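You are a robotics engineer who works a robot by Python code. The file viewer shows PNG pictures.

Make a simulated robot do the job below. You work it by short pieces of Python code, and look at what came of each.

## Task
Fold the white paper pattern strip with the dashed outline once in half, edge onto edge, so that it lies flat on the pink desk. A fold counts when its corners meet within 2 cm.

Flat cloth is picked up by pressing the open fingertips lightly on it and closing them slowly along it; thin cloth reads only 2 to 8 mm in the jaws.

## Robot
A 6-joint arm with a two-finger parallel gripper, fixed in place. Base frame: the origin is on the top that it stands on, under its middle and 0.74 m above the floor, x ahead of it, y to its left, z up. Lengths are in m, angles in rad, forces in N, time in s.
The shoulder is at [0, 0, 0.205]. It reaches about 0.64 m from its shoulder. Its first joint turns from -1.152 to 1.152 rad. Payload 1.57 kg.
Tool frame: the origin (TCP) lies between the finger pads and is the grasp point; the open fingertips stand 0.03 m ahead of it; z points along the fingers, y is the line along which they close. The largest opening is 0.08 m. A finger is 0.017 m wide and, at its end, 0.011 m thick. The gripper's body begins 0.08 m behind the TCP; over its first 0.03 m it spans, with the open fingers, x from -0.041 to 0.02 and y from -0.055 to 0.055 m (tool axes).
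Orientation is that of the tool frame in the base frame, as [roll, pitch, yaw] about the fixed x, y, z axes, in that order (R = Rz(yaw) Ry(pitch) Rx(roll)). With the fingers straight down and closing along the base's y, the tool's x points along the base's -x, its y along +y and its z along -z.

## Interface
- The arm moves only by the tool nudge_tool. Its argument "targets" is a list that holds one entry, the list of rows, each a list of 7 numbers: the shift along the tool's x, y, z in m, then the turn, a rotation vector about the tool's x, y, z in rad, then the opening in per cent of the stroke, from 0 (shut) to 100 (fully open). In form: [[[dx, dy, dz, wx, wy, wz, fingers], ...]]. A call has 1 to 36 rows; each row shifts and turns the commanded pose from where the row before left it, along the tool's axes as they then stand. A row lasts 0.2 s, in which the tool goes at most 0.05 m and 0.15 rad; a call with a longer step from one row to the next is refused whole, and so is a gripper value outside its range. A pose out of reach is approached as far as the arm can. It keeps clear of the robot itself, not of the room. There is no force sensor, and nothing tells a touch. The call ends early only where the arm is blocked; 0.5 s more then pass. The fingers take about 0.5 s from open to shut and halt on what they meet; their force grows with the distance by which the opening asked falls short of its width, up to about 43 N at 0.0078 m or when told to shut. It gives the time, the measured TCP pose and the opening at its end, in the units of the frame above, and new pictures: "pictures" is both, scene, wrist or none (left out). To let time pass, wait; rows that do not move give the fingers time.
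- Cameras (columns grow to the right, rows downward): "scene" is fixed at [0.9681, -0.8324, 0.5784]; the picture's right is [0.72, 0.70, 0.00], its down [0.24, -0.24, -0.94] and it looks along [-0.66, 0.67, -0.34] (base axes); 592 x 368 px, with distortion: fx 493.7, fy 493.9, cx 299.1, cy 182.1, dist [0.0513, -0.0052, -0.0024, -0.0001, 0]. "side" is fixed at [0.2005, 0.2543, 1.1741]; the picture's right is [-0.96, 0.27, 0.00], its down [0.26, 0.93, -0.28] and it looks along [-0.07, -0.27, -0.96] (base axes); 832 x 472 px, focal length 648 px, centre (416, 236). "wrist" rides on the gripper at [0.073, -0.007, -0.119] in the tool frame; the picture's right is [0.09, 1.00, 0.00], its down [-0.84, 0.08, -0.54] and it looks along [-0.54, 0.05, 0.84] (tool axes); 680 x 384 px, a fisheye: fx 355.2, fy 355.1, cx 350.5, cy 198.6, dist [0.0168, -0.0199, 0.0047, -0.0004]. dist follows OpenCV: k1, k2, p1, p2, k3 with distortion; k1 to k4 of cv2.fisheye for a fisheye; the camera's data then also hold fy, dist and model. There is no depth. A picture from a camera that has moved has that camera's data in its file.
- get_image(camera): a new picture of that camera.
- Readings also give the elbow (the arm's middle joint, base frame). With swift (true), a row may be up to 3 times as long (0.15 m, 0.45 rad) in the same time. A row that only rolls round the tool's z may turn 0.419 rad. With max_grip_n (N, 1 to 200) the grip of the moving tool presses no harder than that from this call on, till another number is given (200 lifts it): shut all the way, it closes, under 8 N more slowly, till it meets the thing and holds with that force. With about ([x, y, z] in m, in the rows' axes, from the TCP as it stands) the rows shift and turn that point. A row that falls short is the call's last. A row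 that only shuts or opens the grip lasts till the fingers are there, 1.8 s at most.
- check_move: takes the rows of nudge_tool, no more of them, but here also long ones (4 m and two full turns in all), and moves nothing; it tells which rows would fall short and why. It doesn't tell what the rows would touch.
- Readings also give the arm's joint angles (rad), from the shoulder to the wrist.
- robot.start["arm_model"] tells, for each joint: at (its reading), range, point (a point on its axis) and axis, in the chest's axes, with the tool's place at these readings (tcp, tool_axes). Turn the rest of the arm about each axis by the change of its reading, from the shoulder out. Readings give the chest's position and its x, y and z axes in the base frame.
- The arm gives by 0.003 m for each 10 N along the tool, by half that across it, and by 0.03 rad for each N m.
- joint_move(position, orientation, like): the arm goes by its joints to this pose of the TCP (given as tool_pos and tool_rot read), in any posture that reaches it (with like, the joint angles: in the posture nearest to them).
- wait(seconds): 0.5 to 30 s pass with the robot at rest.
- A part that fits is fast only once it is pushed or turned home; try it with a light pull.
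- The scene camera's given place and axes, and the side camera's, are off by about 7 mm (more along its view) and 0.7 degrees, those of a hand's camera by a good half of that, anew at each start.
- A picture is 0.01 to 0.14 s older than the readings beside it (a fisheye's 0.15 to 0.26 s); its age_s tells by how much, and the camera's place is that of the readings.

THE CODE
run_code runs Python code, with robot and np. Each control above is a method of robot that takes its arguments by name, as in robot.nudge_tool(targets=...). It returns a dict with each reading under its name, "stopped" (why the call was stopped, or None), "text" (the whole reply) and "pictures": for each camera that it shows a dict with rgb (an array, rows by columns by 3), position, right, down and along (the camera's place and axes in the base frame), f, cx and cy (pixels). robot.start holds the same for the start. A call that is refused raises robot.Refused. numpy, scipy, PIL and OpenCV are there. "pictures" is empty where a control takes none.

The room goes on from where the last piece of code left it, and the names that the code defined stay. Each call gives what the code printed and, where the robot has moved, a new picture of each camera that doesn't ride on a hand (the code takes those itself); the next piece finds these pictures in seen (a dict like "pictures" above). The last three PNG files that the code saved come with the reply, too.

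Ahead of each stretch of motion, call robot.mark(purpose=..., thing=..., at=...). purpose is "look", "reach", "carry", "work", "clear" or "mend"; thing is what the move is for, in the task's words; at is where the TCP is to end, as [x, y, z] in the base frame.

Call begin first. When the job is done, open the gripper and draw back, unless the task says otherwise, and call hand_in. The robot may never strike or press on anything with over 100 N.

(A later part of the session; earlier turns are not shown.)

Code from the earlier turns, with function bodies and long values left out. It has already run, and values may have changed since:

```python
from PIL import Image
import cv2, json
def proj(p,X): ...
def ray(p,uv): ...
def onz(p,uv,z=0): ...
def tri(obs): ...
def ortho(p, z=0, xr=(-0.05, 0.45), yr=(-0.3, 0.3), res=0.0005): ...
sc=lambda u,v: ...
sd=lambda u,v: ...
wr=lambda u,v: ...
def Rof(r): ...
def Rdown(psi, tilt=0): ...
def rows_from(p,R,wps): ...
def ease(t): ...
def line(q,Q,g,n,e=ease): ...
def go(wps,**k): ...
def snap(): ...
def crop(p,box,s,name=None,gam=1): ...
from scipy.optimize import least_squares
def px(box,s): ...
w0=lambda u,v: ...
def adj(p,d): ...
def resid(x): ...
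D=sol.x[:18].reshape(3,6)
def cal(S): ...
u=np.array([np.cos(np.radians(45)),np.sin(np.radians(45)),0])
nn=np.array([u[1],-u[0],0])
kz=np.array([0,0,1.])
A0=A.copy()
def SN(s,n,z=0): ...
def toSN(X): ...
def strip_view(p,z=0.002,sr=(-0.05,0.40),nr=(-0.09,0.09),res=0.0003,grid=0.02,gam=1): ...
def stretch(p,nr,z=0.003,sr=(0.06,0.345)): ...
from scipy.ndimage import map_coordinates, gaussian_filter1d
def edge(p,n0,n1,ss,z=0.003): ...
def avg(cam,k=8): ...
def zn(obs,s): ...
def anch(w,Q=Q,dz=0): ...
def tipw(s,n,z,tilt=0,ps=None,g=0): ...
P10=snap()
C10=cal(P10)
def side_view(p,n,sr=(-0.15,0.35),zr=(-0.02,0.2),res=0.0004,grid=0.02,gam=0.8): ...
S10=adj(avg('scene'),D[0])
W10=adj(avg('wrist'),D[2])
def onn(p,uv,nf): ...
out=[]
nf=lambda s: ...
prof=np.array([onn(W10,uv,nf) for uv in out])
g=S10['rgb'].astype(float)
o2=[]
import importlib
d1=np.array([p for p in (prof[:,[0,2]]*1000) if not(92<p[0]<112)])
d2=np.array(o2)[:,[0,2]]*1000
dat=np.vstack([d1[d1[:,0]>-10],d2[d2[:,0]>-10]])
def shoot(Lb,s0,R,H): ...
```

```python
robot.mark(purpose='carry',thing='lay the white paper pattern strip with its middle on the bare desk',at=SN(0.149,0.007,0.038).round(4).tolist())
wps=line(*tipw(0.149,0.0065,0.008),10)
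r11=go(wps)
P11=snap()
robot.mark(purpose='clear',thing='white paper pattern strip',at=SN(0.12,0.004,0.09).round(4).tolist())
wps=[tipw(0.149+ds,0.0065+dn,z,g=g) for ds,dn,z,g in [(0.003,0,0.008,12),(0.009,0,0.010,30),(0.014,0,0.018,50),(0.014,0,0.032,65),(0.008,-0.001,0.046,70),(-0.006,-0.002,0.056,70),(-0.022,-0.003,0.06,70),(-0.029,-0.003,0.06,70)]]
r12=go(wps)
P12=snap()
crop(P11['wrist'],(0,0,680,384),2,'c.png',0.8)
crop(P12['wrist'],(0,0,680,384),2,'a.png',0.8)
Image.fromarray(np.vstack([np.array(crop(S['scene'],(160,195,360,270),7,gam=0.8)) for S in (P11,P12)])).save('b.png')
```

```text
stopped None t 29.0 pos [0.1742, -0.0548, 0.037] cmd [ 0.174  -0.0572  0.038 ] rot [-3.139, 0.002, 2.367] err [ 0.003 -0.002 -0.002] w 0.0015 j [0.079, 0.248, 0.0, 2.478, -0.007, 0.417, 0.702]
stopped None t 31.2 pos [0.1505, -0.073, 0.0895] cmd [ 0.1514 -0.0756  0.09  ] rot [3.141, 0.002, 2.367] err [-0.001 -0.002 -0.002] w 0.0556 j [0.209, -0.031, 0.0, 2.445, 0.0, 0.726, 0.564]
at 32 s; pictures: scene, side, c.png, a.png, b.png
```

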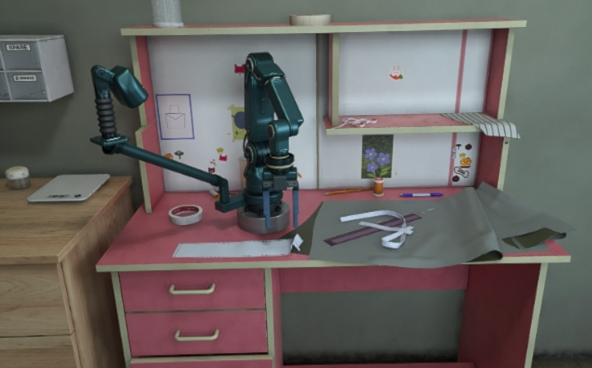

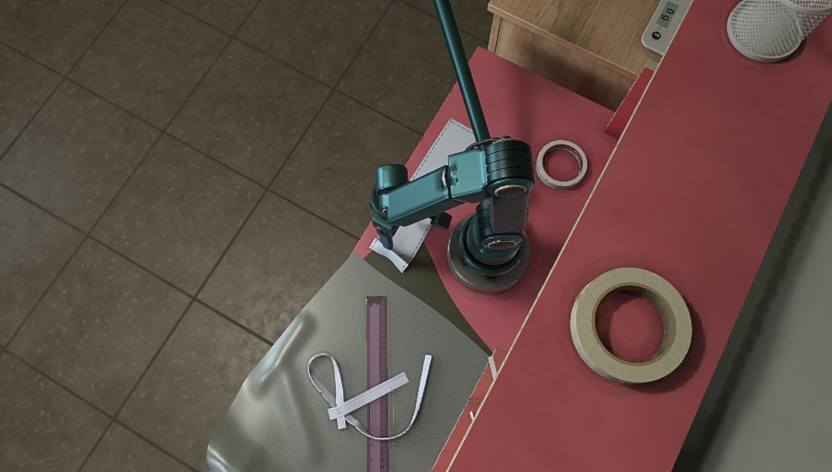

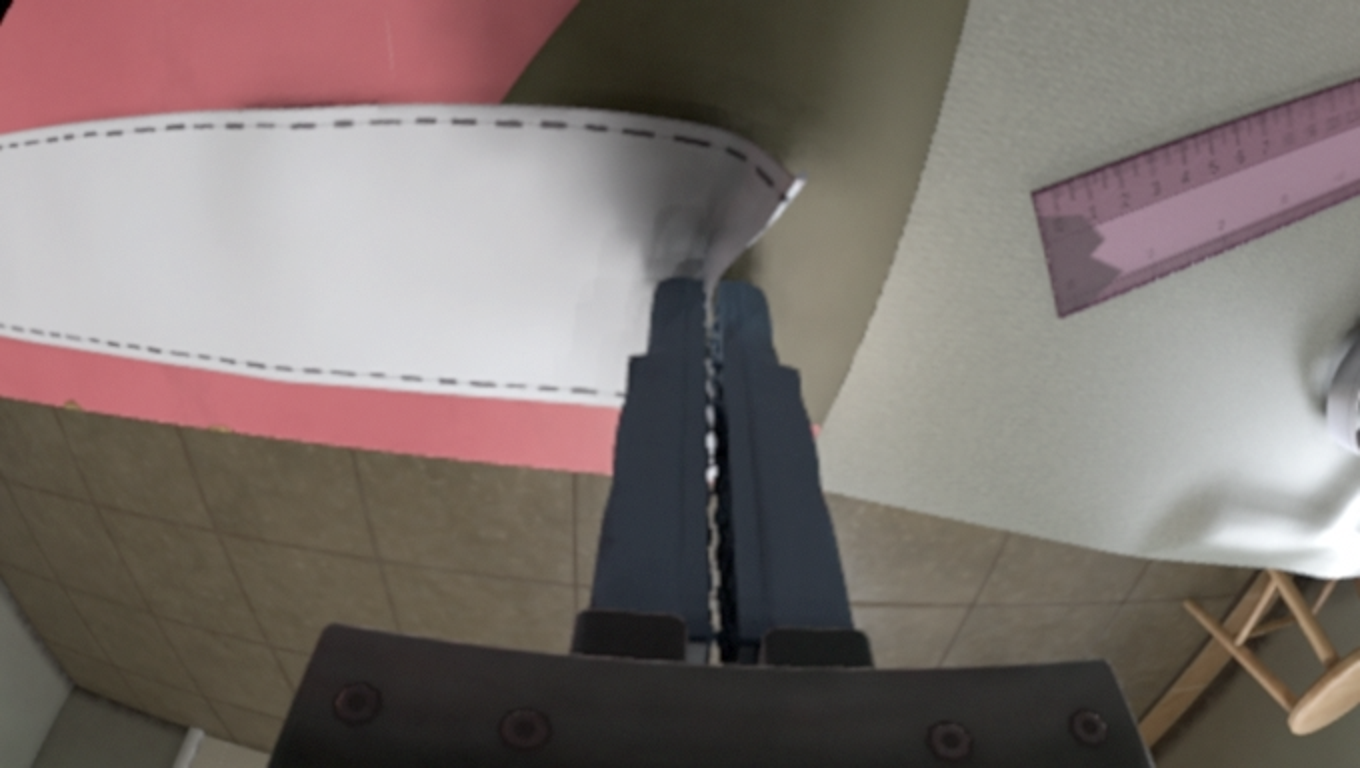

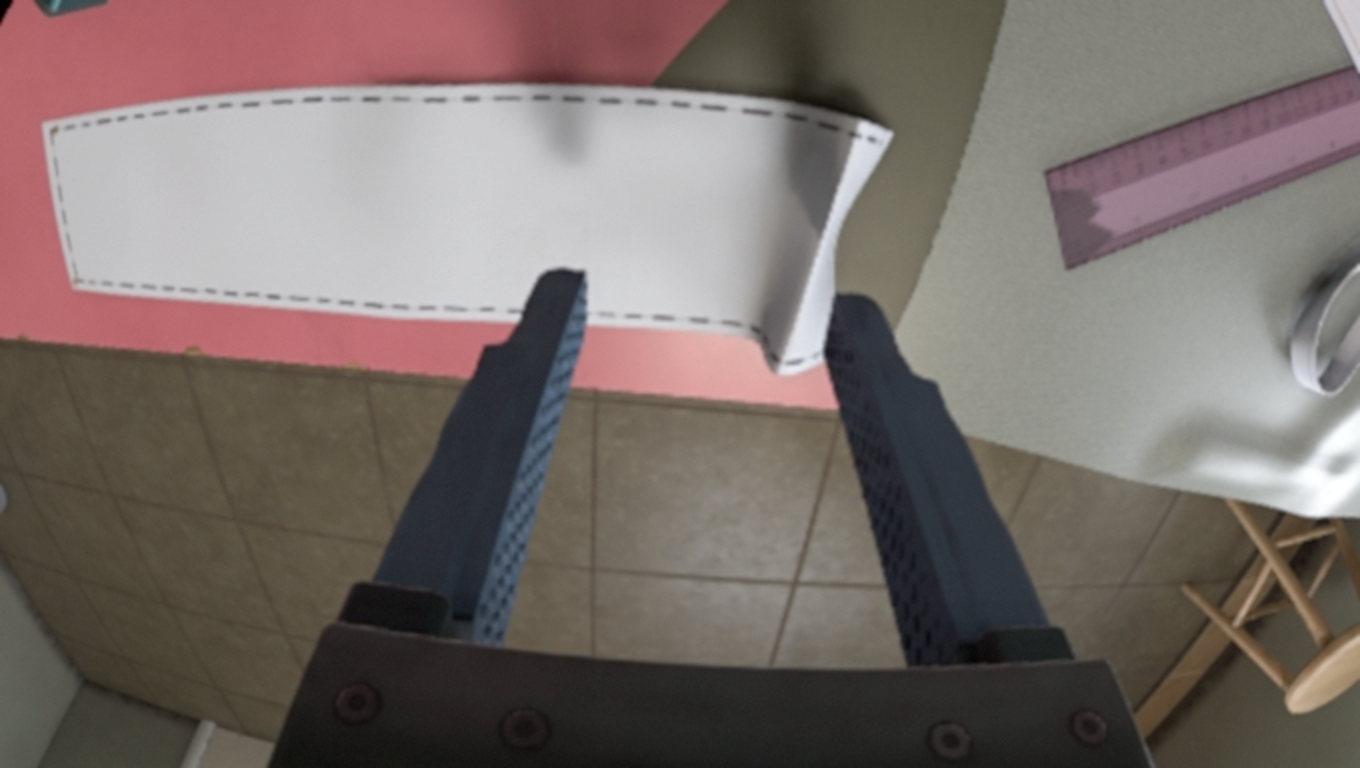

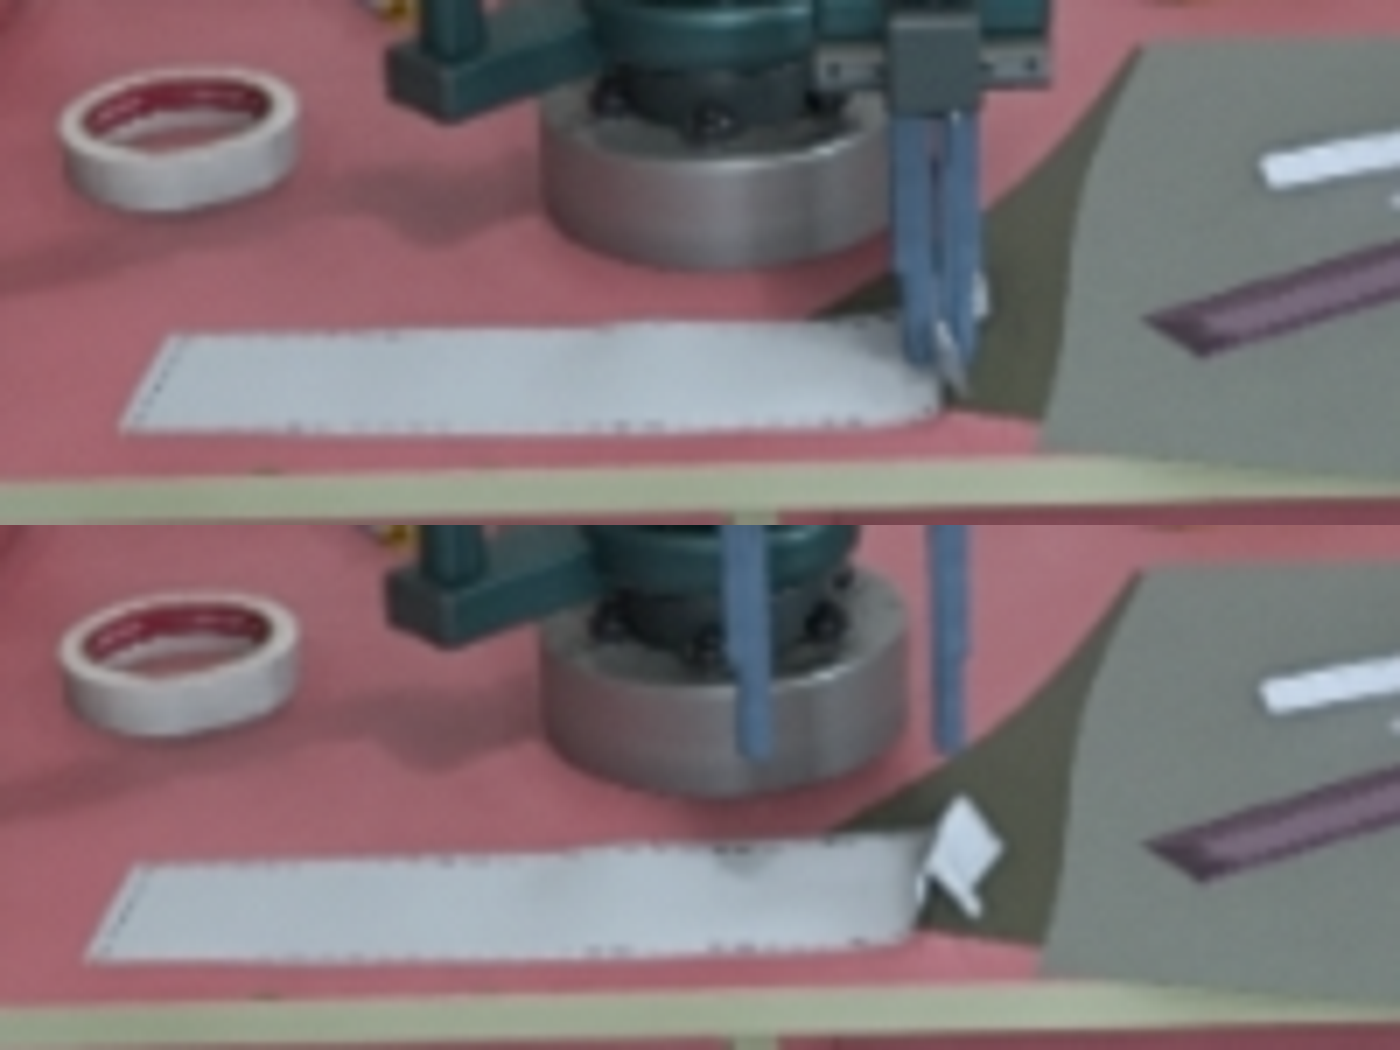

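```python
C12={'scene':adj(avg('scene'),D[0]),'side':adj(avg('side'),D[1]),'wrist':adj(avg('wrist'),D[2])}
crop(C12['wrist'],(340,35,470,200),7,'a.png',0.9)
im=Image.new('RGB',(1500,800));im.paste(crop(C12['scene'],(278,226,312,258),24),(0,0));im.paste(crop(C12['side'],(365,230,420,280),12),(830,0));im.save('b.png')
Image.fromarray(np.vstack([strip_view(C12['wrist'],0.001,sr=(-0.18,0.25)),strip_view(C12['side'],0.001,sr=(-0.18,0.25))])).save('c.png')
```

```text
at 32 s; pictures: a.png, b.png, c.png
```

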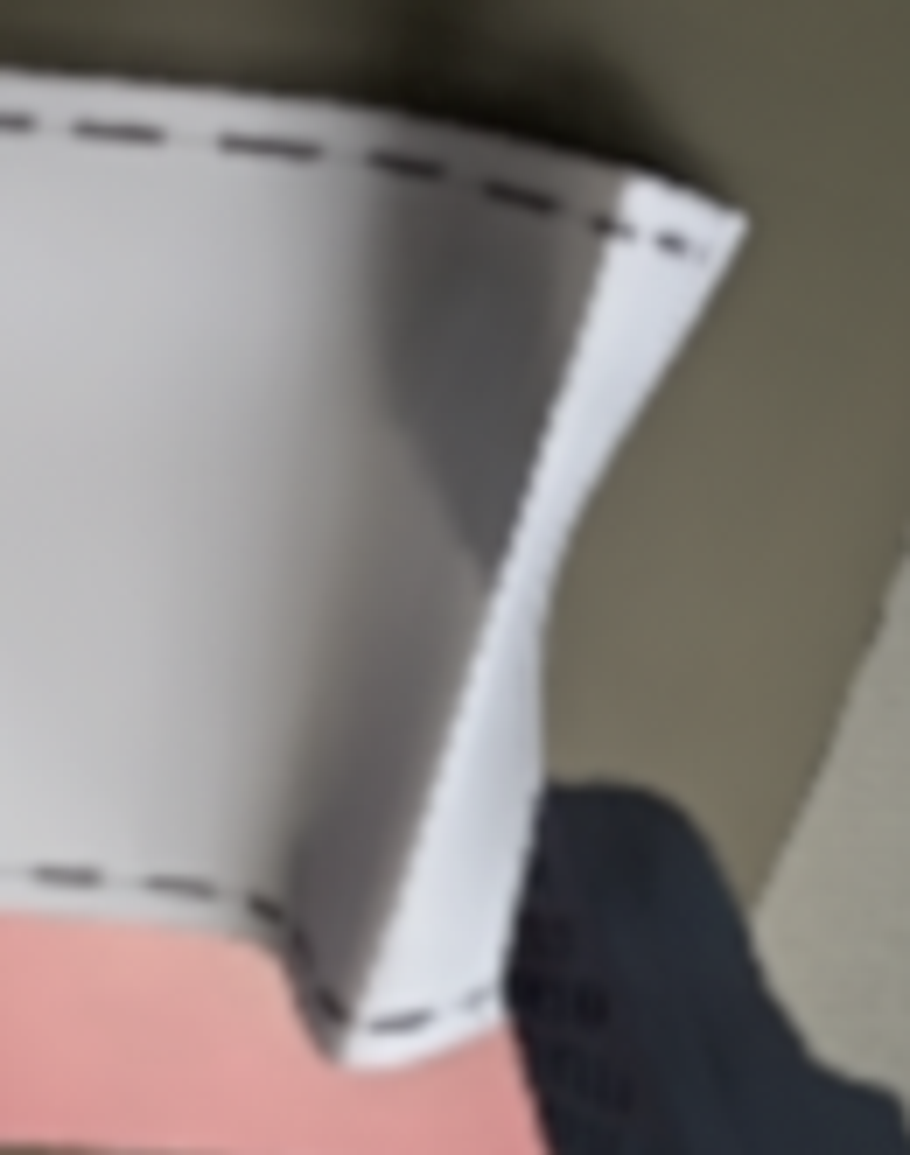

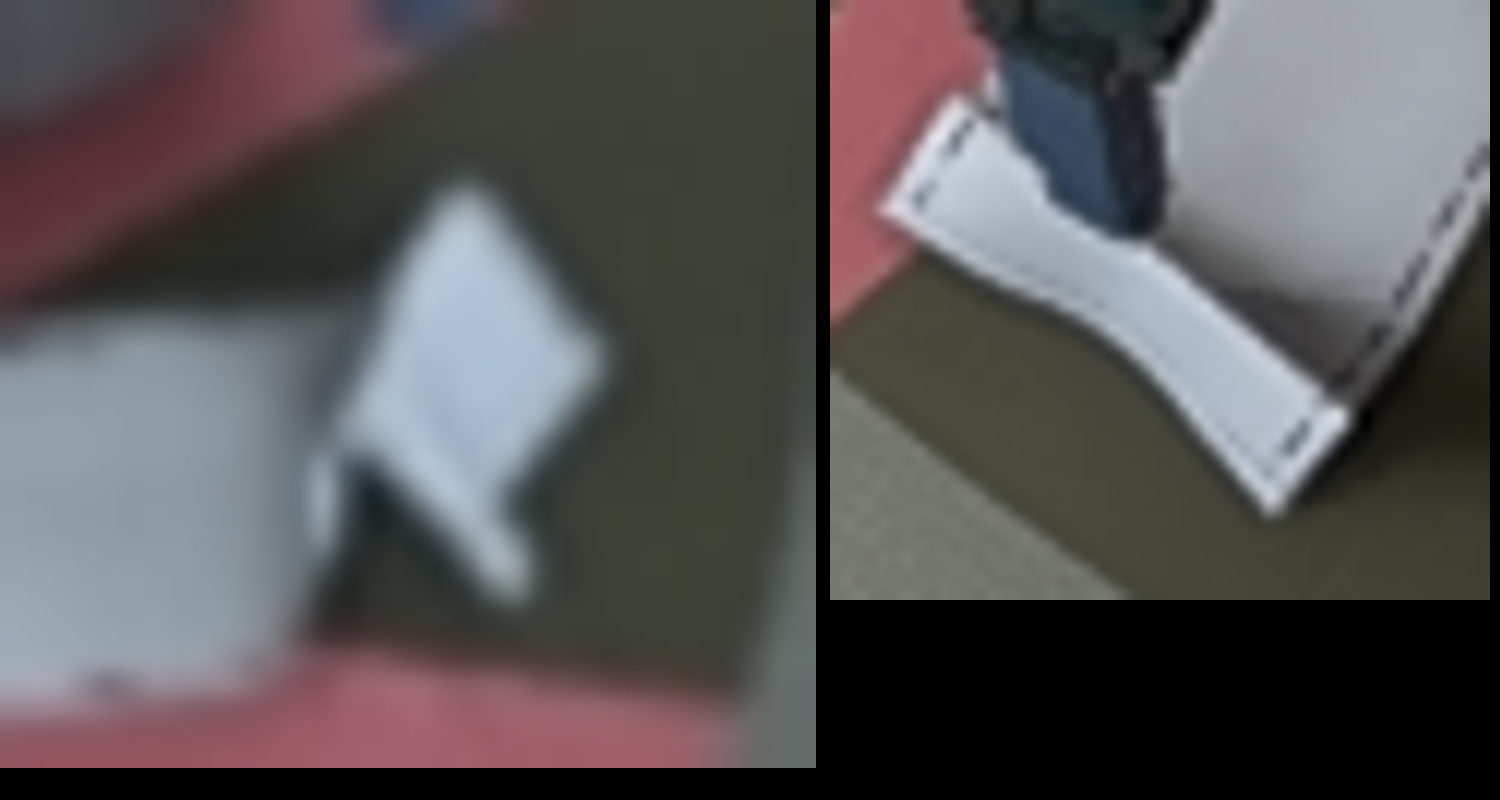

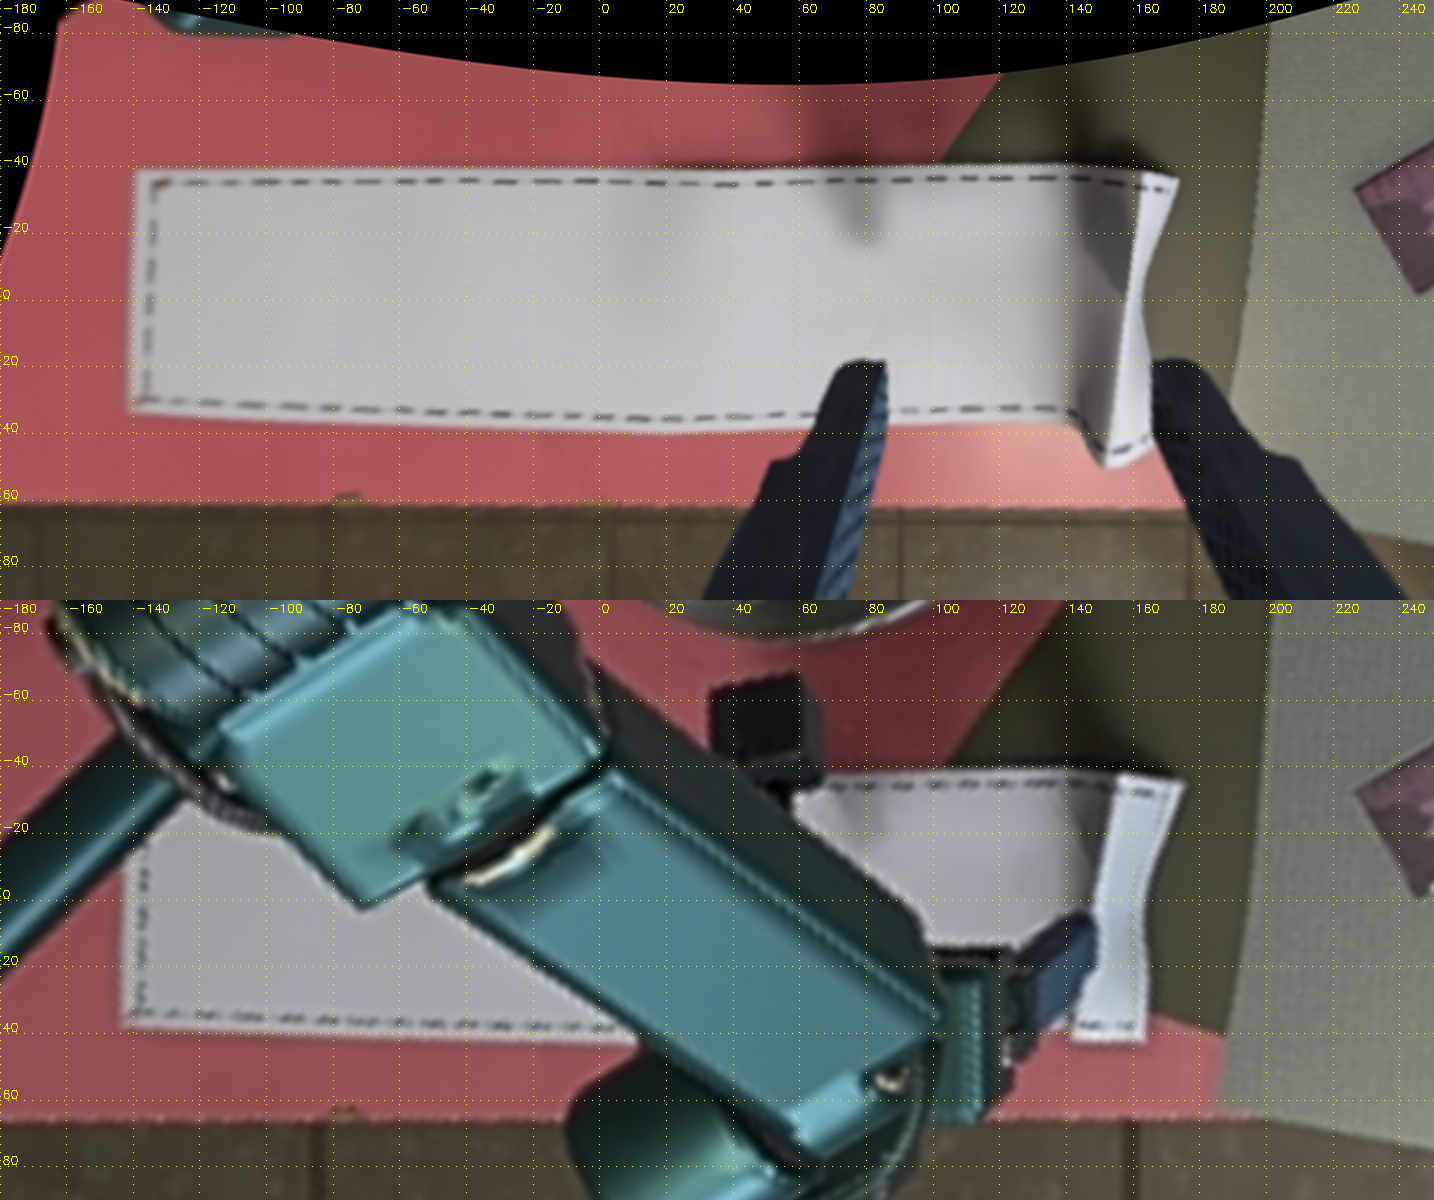

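```python
fw=px((340,35),7);fs_=px((278,226),24);fd0=px((365,230),12);fd=lambda a,b:fd0(a-830,b)
pts={'apex_in':[('wrist',fw(630,172)),('scene',fs_(468,170)),('side',fd(1355,412))],
 'end_in':[('wrist',fw(752,216)),('scene',fs_(612,355)),('side',fd(1273,522))],
 'apex_out':[('wrist',fw(340,1068)),('scene',fs_(335,430)),('side',fd(957,92))],
 'end_out':[('scene',fs_(528,615)),('side',fd(877,210))],
 'end_mid':[('wrist',fw(548,610)),('scene',fs_(500,500)),('side',fd(1095,322))],
 'base_out':[('wrist',fw(272,950)),('scene',fs_(295,650))]}
for k,o in pts.items():
    X,e=tri([(C12[c],uv) for c,uv in o]);print(k,(toSN(X)*1000).round(1),np.round(e,4))
```

```text
apex_in [159.  -41.4  20.6] [0.0011 0.0013 0.0006]
end_in [175.2 -36.3   0.4] [0.001  0.0005 0.0009]
apex_out [146.5  35.1  28.6] [0.0008 0.0004 0.0009]
end_out [165.5  40.6  10.6] [0.0001 0.0001]
end_mid [162.7   2.1   3.3] [0.0015 0.0005 0.0015]
base_out [142.1  36.1   4.9] [0.0002 0.0002]
at 32 s; pictures: none, as the robot has not moved
```

```python
robot.mark(purpose='mend',thing='smooth the pleat out of the white paper pattern strip',at=SN(0.138,0.0,0.031).round(4).tolist())
wps=[tipw(s,0.001,z,g=g) for s,z,g in [(0.123,0.059,60),(0.132,0.055,40),(0.143,0.048,15),(0.150,0.039,0),(0.152,0.031,0),(0.1515,0.026,0),(0.148,0.022,0),(0.1445,0.018,0),(0.142,0.014,0)]]
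r13=go(wps)
P13=snap()
crop(P13['wrist'],(150,20,550,260),4,'a.png',0.8)
crop(P13['scene'],(160,195,360,270),7,'b.png',0.8)
```

```text
stopped None t 34.4 pos [0.1659, -0.0586, 0.0447] cmd [ 0.1652 -0.0583  0.044 ] rot [3.141, 0.002, 2.365] err [-0.001 -0.002 -0.   ] w 0.0001 j [0.101, 0.192, 0.0, 2.51, -0.002, 0.438, 0.675]
at 35 s; pictures: scene, side, a.png, b.png
```

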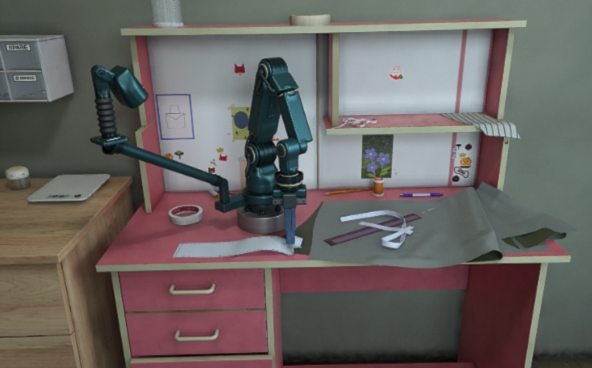

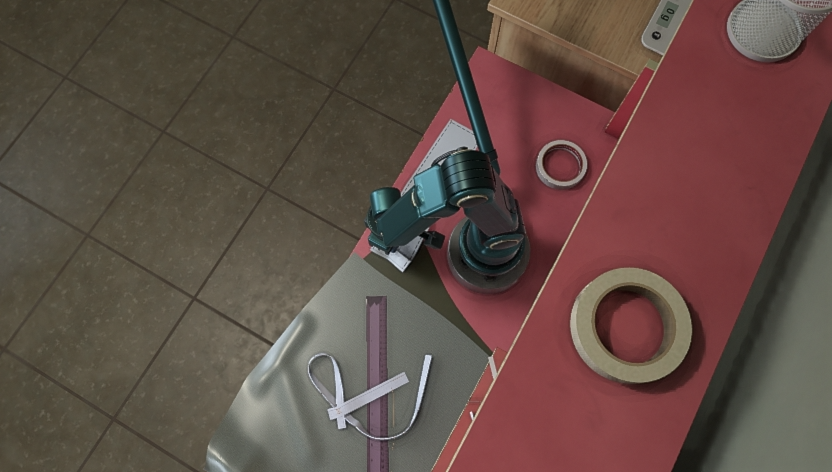

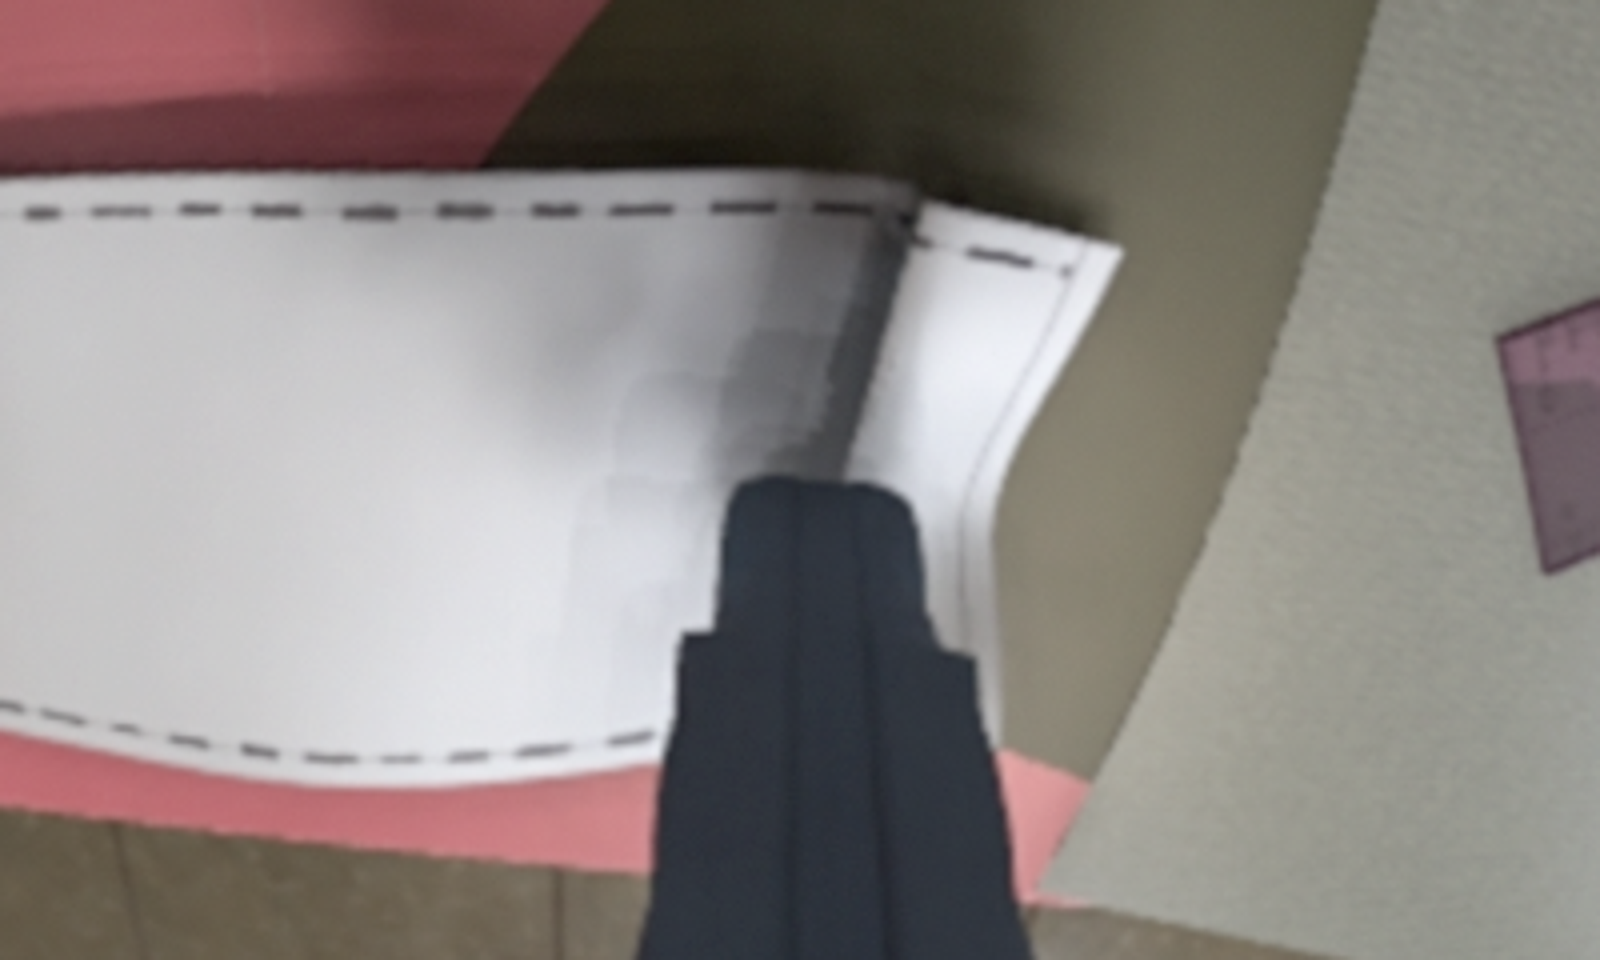

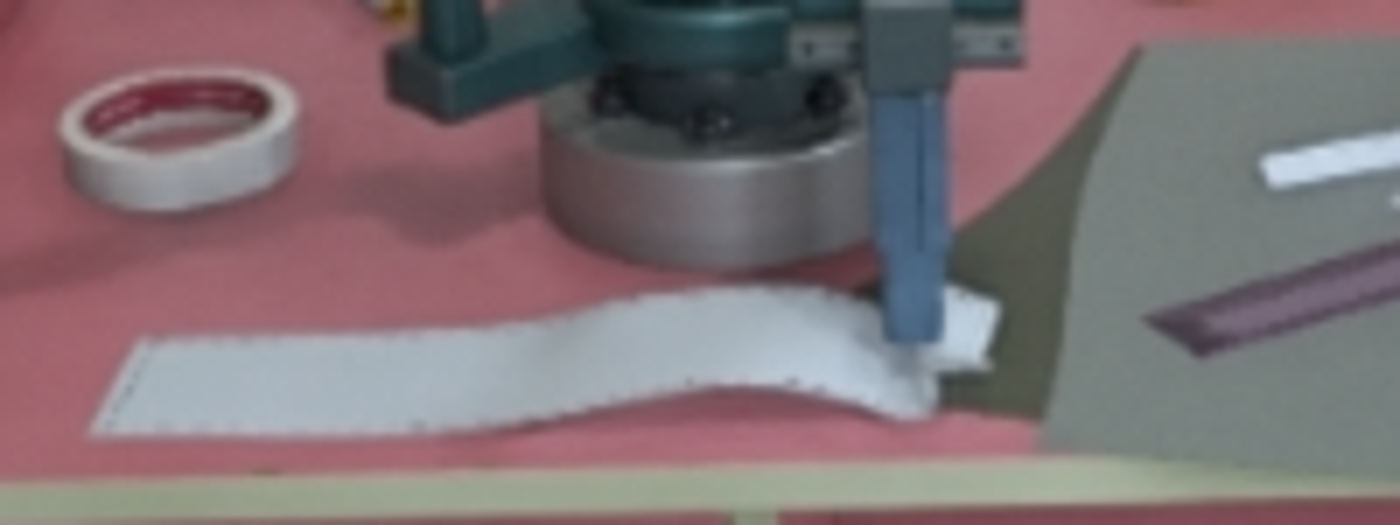

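```python
wps=[tipw(s,0.001,z) for s,z in [(0.141,0.011),(0.1395,0.007),(0.139,0.004),(0.139,0.001),(0.139,-0.001),(0.139,-0.0015),(0.139,-0.0015)]]
r14=go(wps)
P14=snap()
crop(P14['wrist'],(150,20,550,260),4,'a.png',0.8)
crop(P14['scene'],(160,195,360,270),7,'b.png',0.8)
```

```text
stopped None t 36.1 pos [0.1646, -0.0594, 0.0321] cmd [ 0.163  -0.0604  0.0285] rot [-3.141, -0.001, 2.367] err [ 0.001  0.001 -0.002] w 0.0001 j [0.108, 0.253, 0.0, 2.534, -0.002, 0.354, 0.67]
at 37 s; pictures: scene, side, a.png, b.png
```

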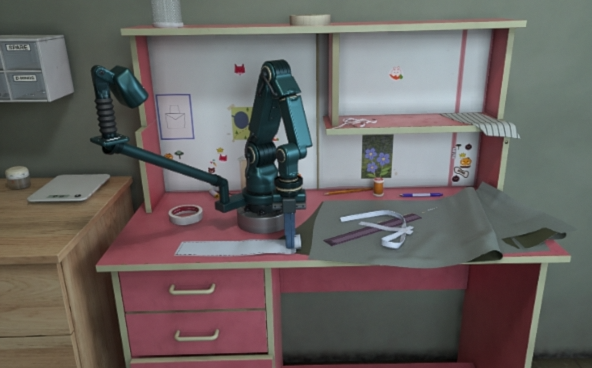

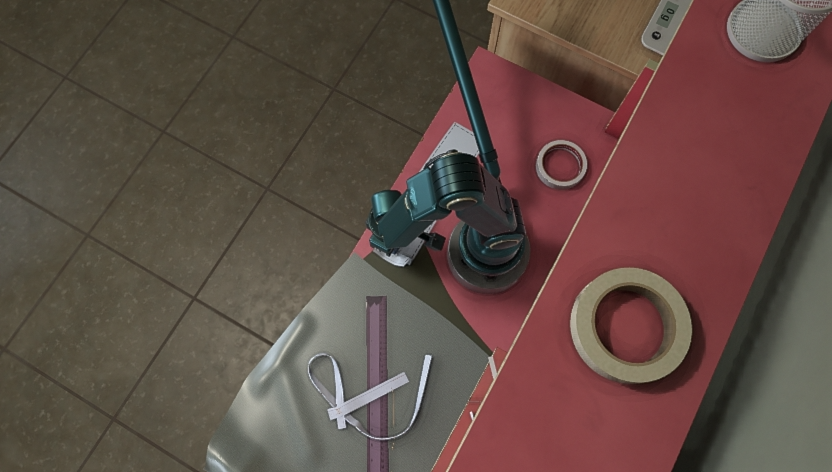

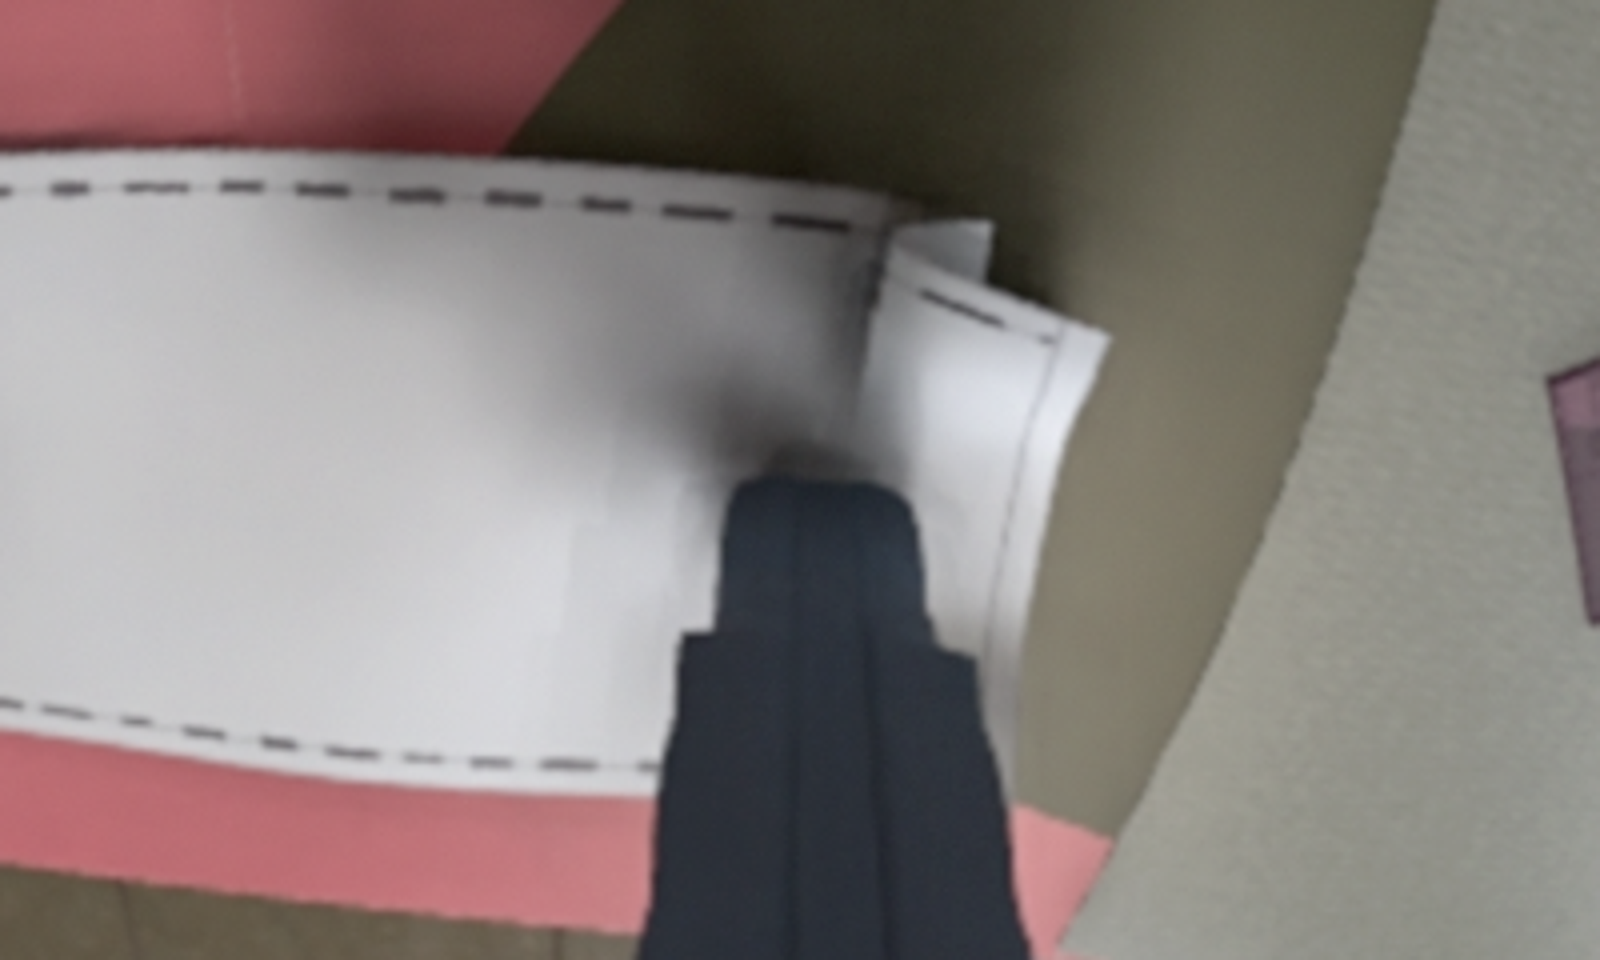

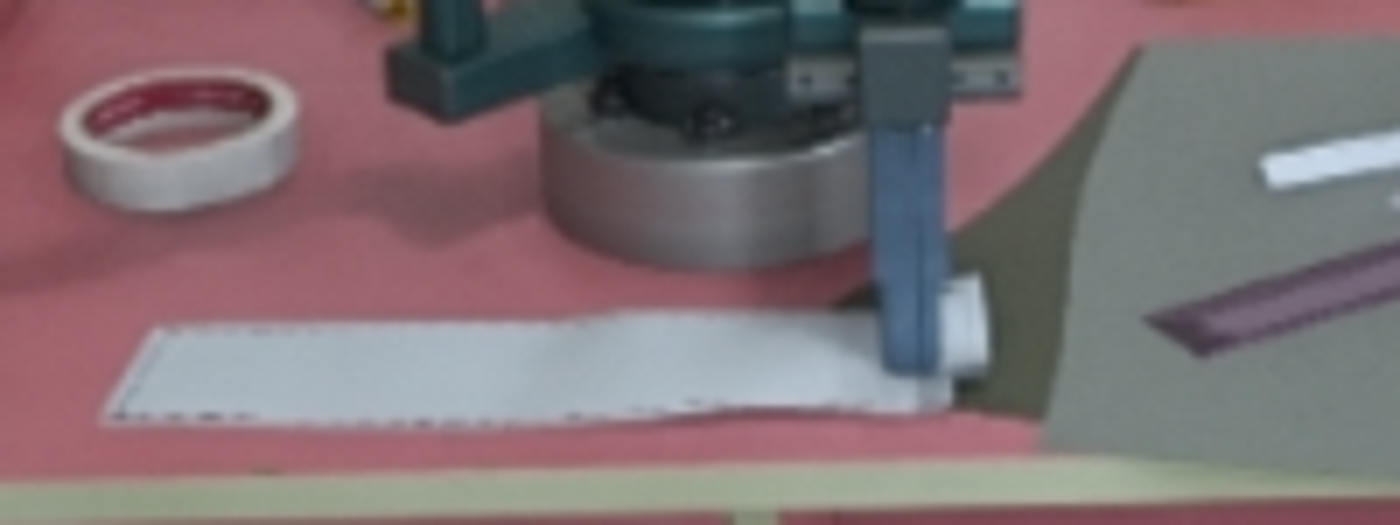

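```python
robot.mark(purpose='mend',thing='lift off the toppled pleat of the white paper pattern strip',at=SN(0.125,0.004,0.085).round(4).tolist())
wps=[tipw(s,n,z) for s,n,z in [(0.139,.001,0.002),(0.139,.001,0.009),(0.139,.001,0.020),(0.138,.002,0.033),(0.134,.003,0.045),(0.129,.004,0.052),(0.125,.004,0.055)]]
r15=go(wps)
def avgs(): return {'scene':adj(avg('scene',6),D[0]),'side':adj(avg('side',4),D[1]),'wrist':adj(avg('wrist',4),D[2])}
C15=avgs()
crop(C15['wrist'],(290,25,490,215),6,'a.png',0.9)
im=Image.new('RGB',(1500,800));im.paste(crop(C15['scene'],(274,226,308,258),24),(0,0));im.paste(crop(C15['side'],(365,230,420,280),12),(830,0));im.save('b.png')
Image.fromarray(np.vstack([strip_view(C15['wrist'],0.001,sr=(-0.18,0.25)),strip_view(C15['side'],0.001,sr=(-0.18,0.25))])).save('c.png')
```

```text
stopped None t 39.1 pos [0.1556, -0.0686, 0.0879] cmd [ 0.1553 -0.0724  0.085 ] rot [3.141, 0.001, 2.367] err [-0.001 -0.001 -0.002] w 0.0001 j [0.18, -0.012, 0.0, 2.438, 0.0, 0.714, 0.597]
at 39 s; pictures: scene, side, a.png, b.png, c.png
```

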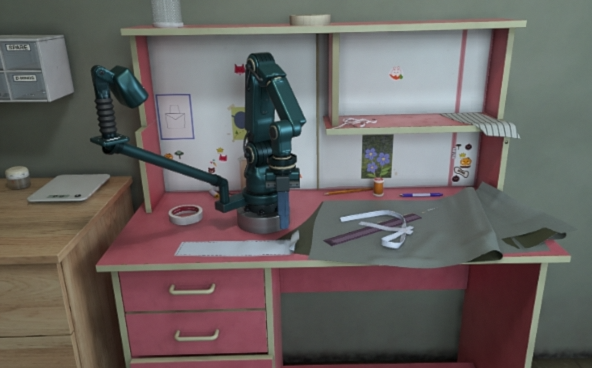

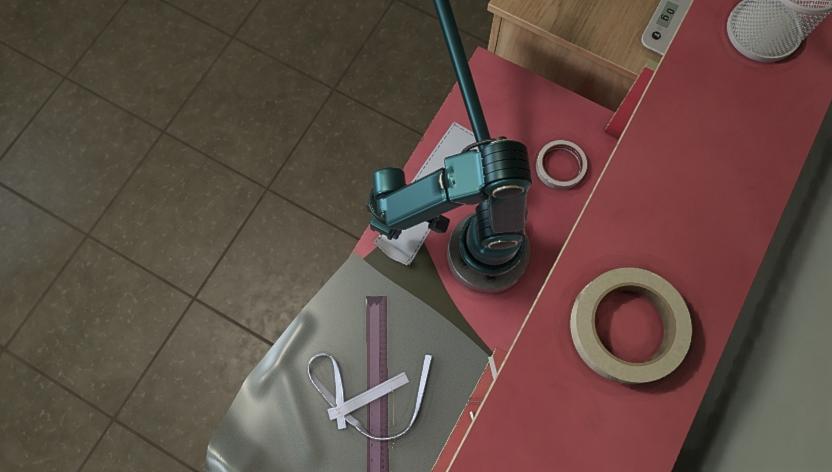

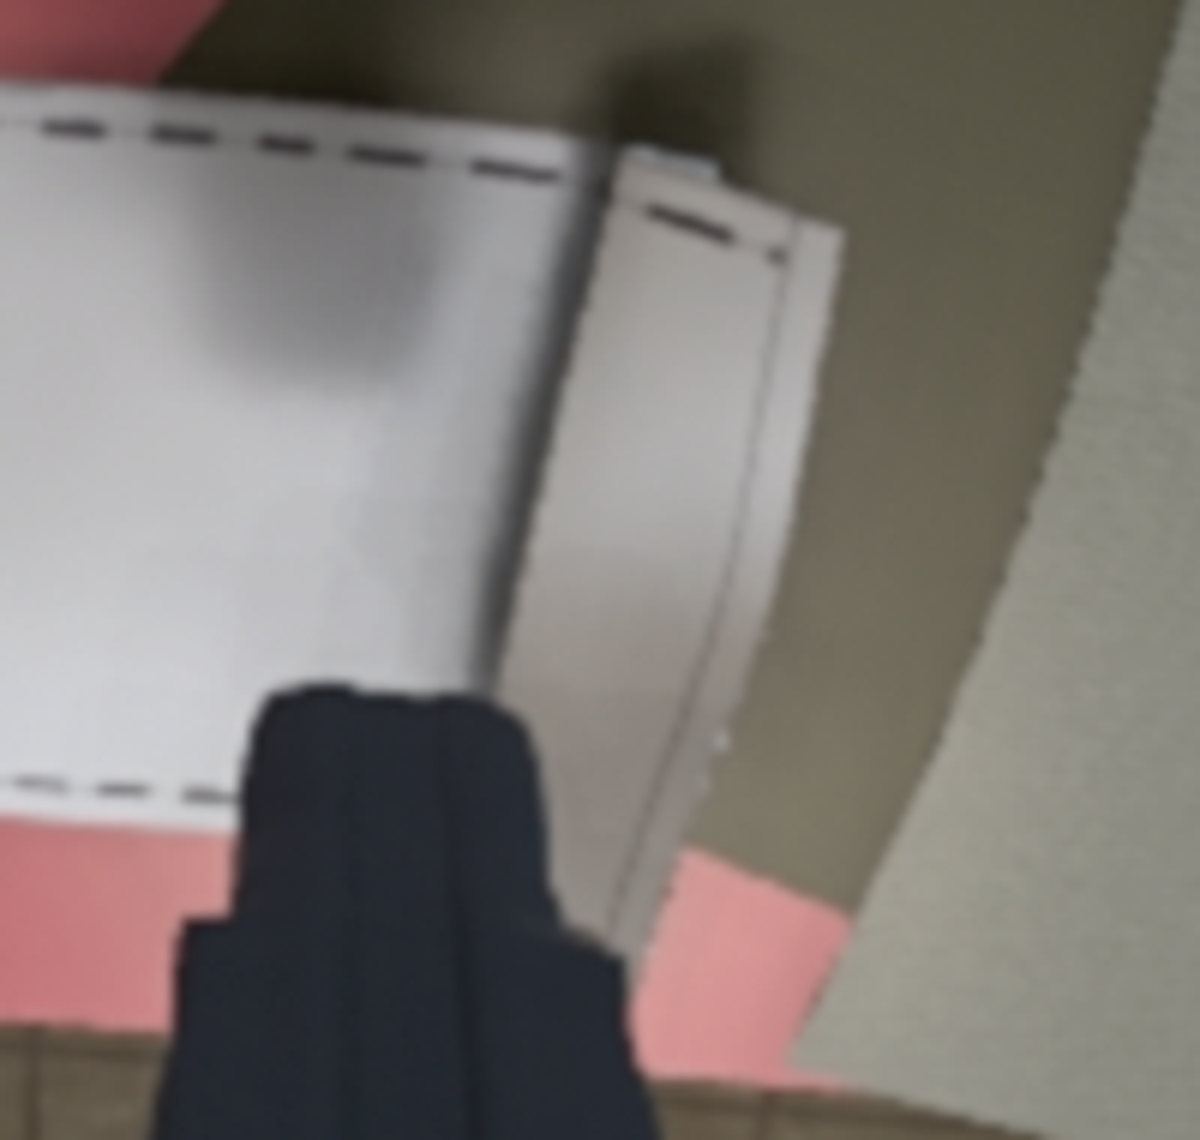

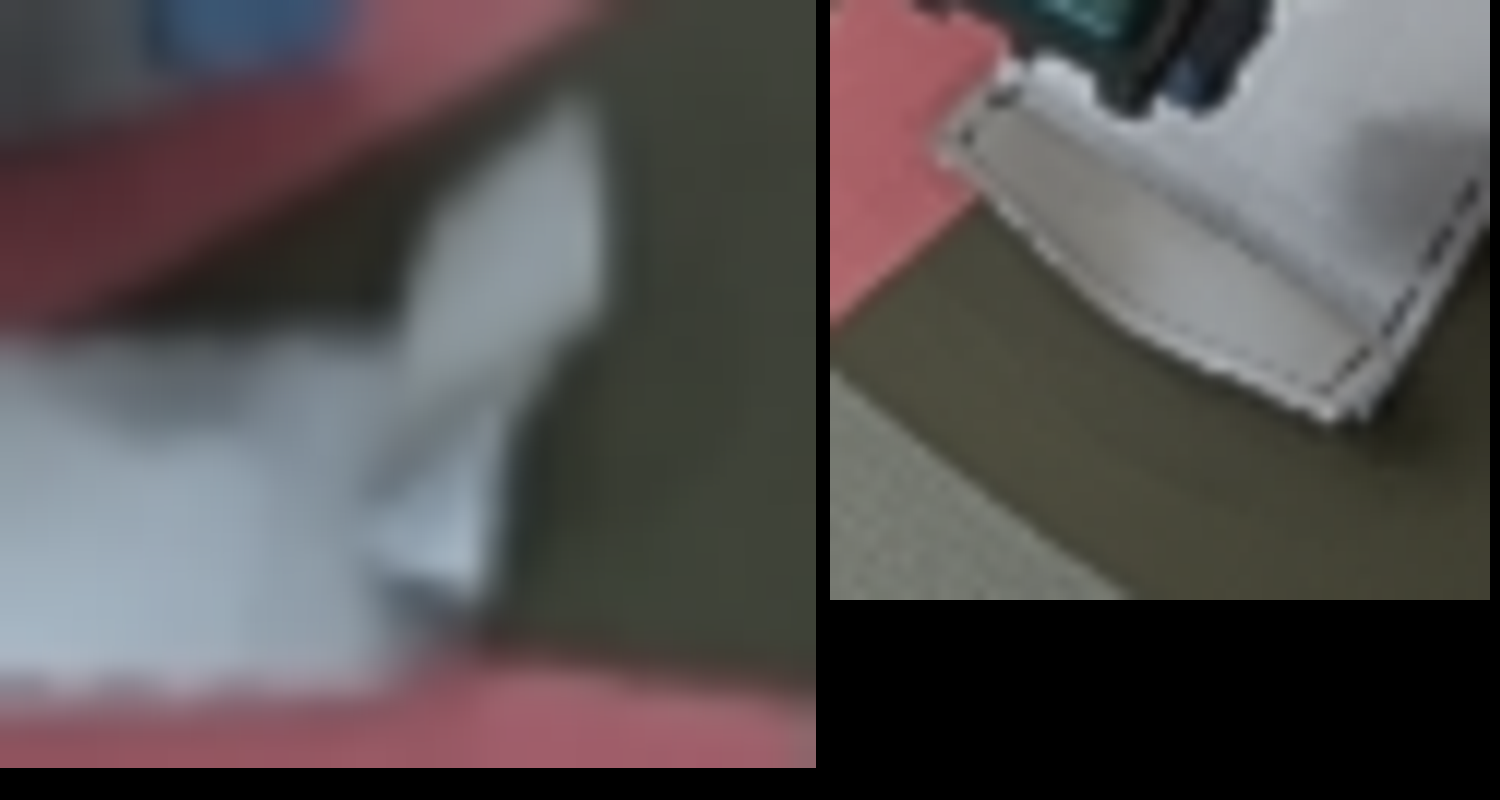

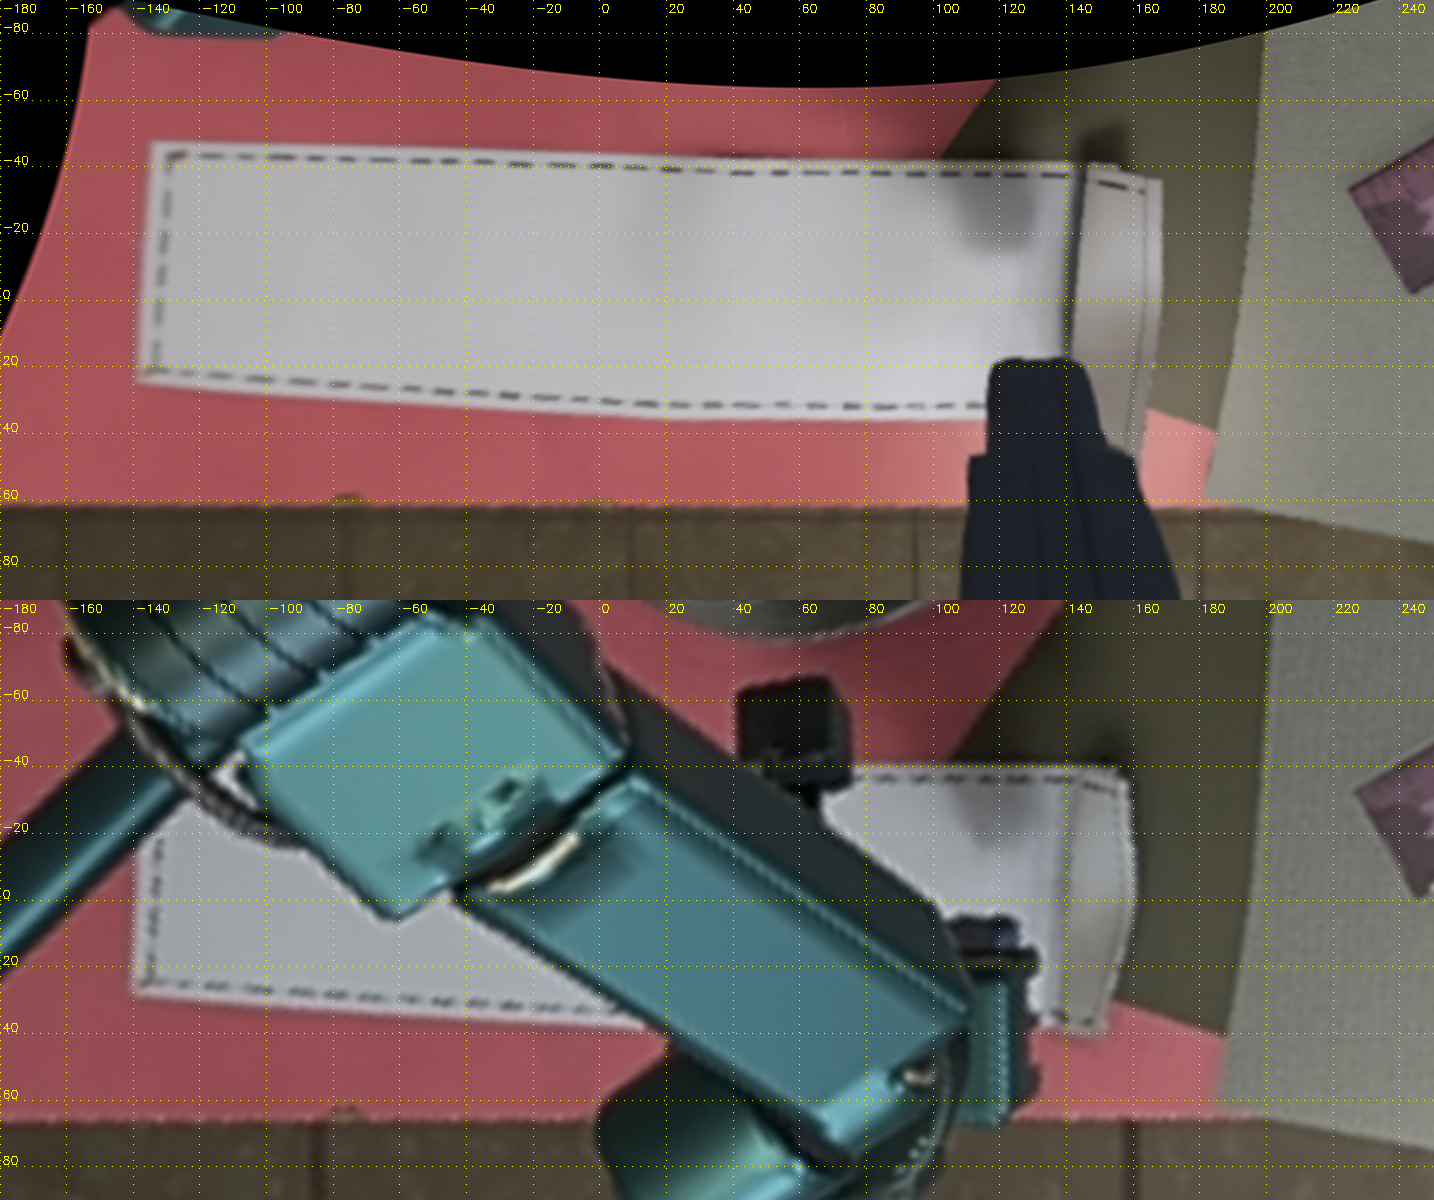

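```python
fw=px((290,25),6);fs_=px((274,226),24)
pts={'end_in':[('wrist',fw(847,230)),('scene',fs_(585,90)),('side',fd(1335,428))],
 'apex_in':[('wrist',fw(622,158)),('scene',fs_(425,215)),('side',fd(1395,335))],
 'base_in':[('wrist',fw(718,162)),('side',fd(1372,412))],
 'end_out':[('scene',fs_(510,385)),('side',fd(932,150))],
 'apex_out':[('scene',fs_(358,525)),('side',fd(1000,75))],
 'end_mid':[('wrist',fw(790,550)),('scene',fs_(605,310)),('side',fd(1110,322))]}
for k,o in pts.items():
    X,e=tri([(C15[c],uv) for c,uv in o]);print(k,(toSN(X)*1000).round(1),np.round(e,4))
print('base_out',onn(C15['scene'],fs_(485,625),lambda s:0.039)*1000)
Image.fromarray(np.vstack([side_view(C15['scene'],n,sr=(0.08,0.22),zr=(-0.02,0.08),res=0.00015,grid=0.01) for n in (0.039,-0.04)])).save('a.png')
```

```text
end_in [162.9 -40.9  29.7] [0.0012 0.0006 0.0013]
apex_in [144.6 -40.9  16. ] [0.0014 0.0007 0.0014]
base_in [154.5 -41.4   5.8] [0.0003 0.0003]
end_out [156.   33.6  32.8] [0.0014 0.0014]
apex_out [138.9  33.7  17.8] [0. 0.]
end_mid [164.6  -5.4  21.1] [0.0037 0.0008 0.0039]
base_out [151.55288651  39.           8.96578663]
at 39 s; pictures: a.png
```

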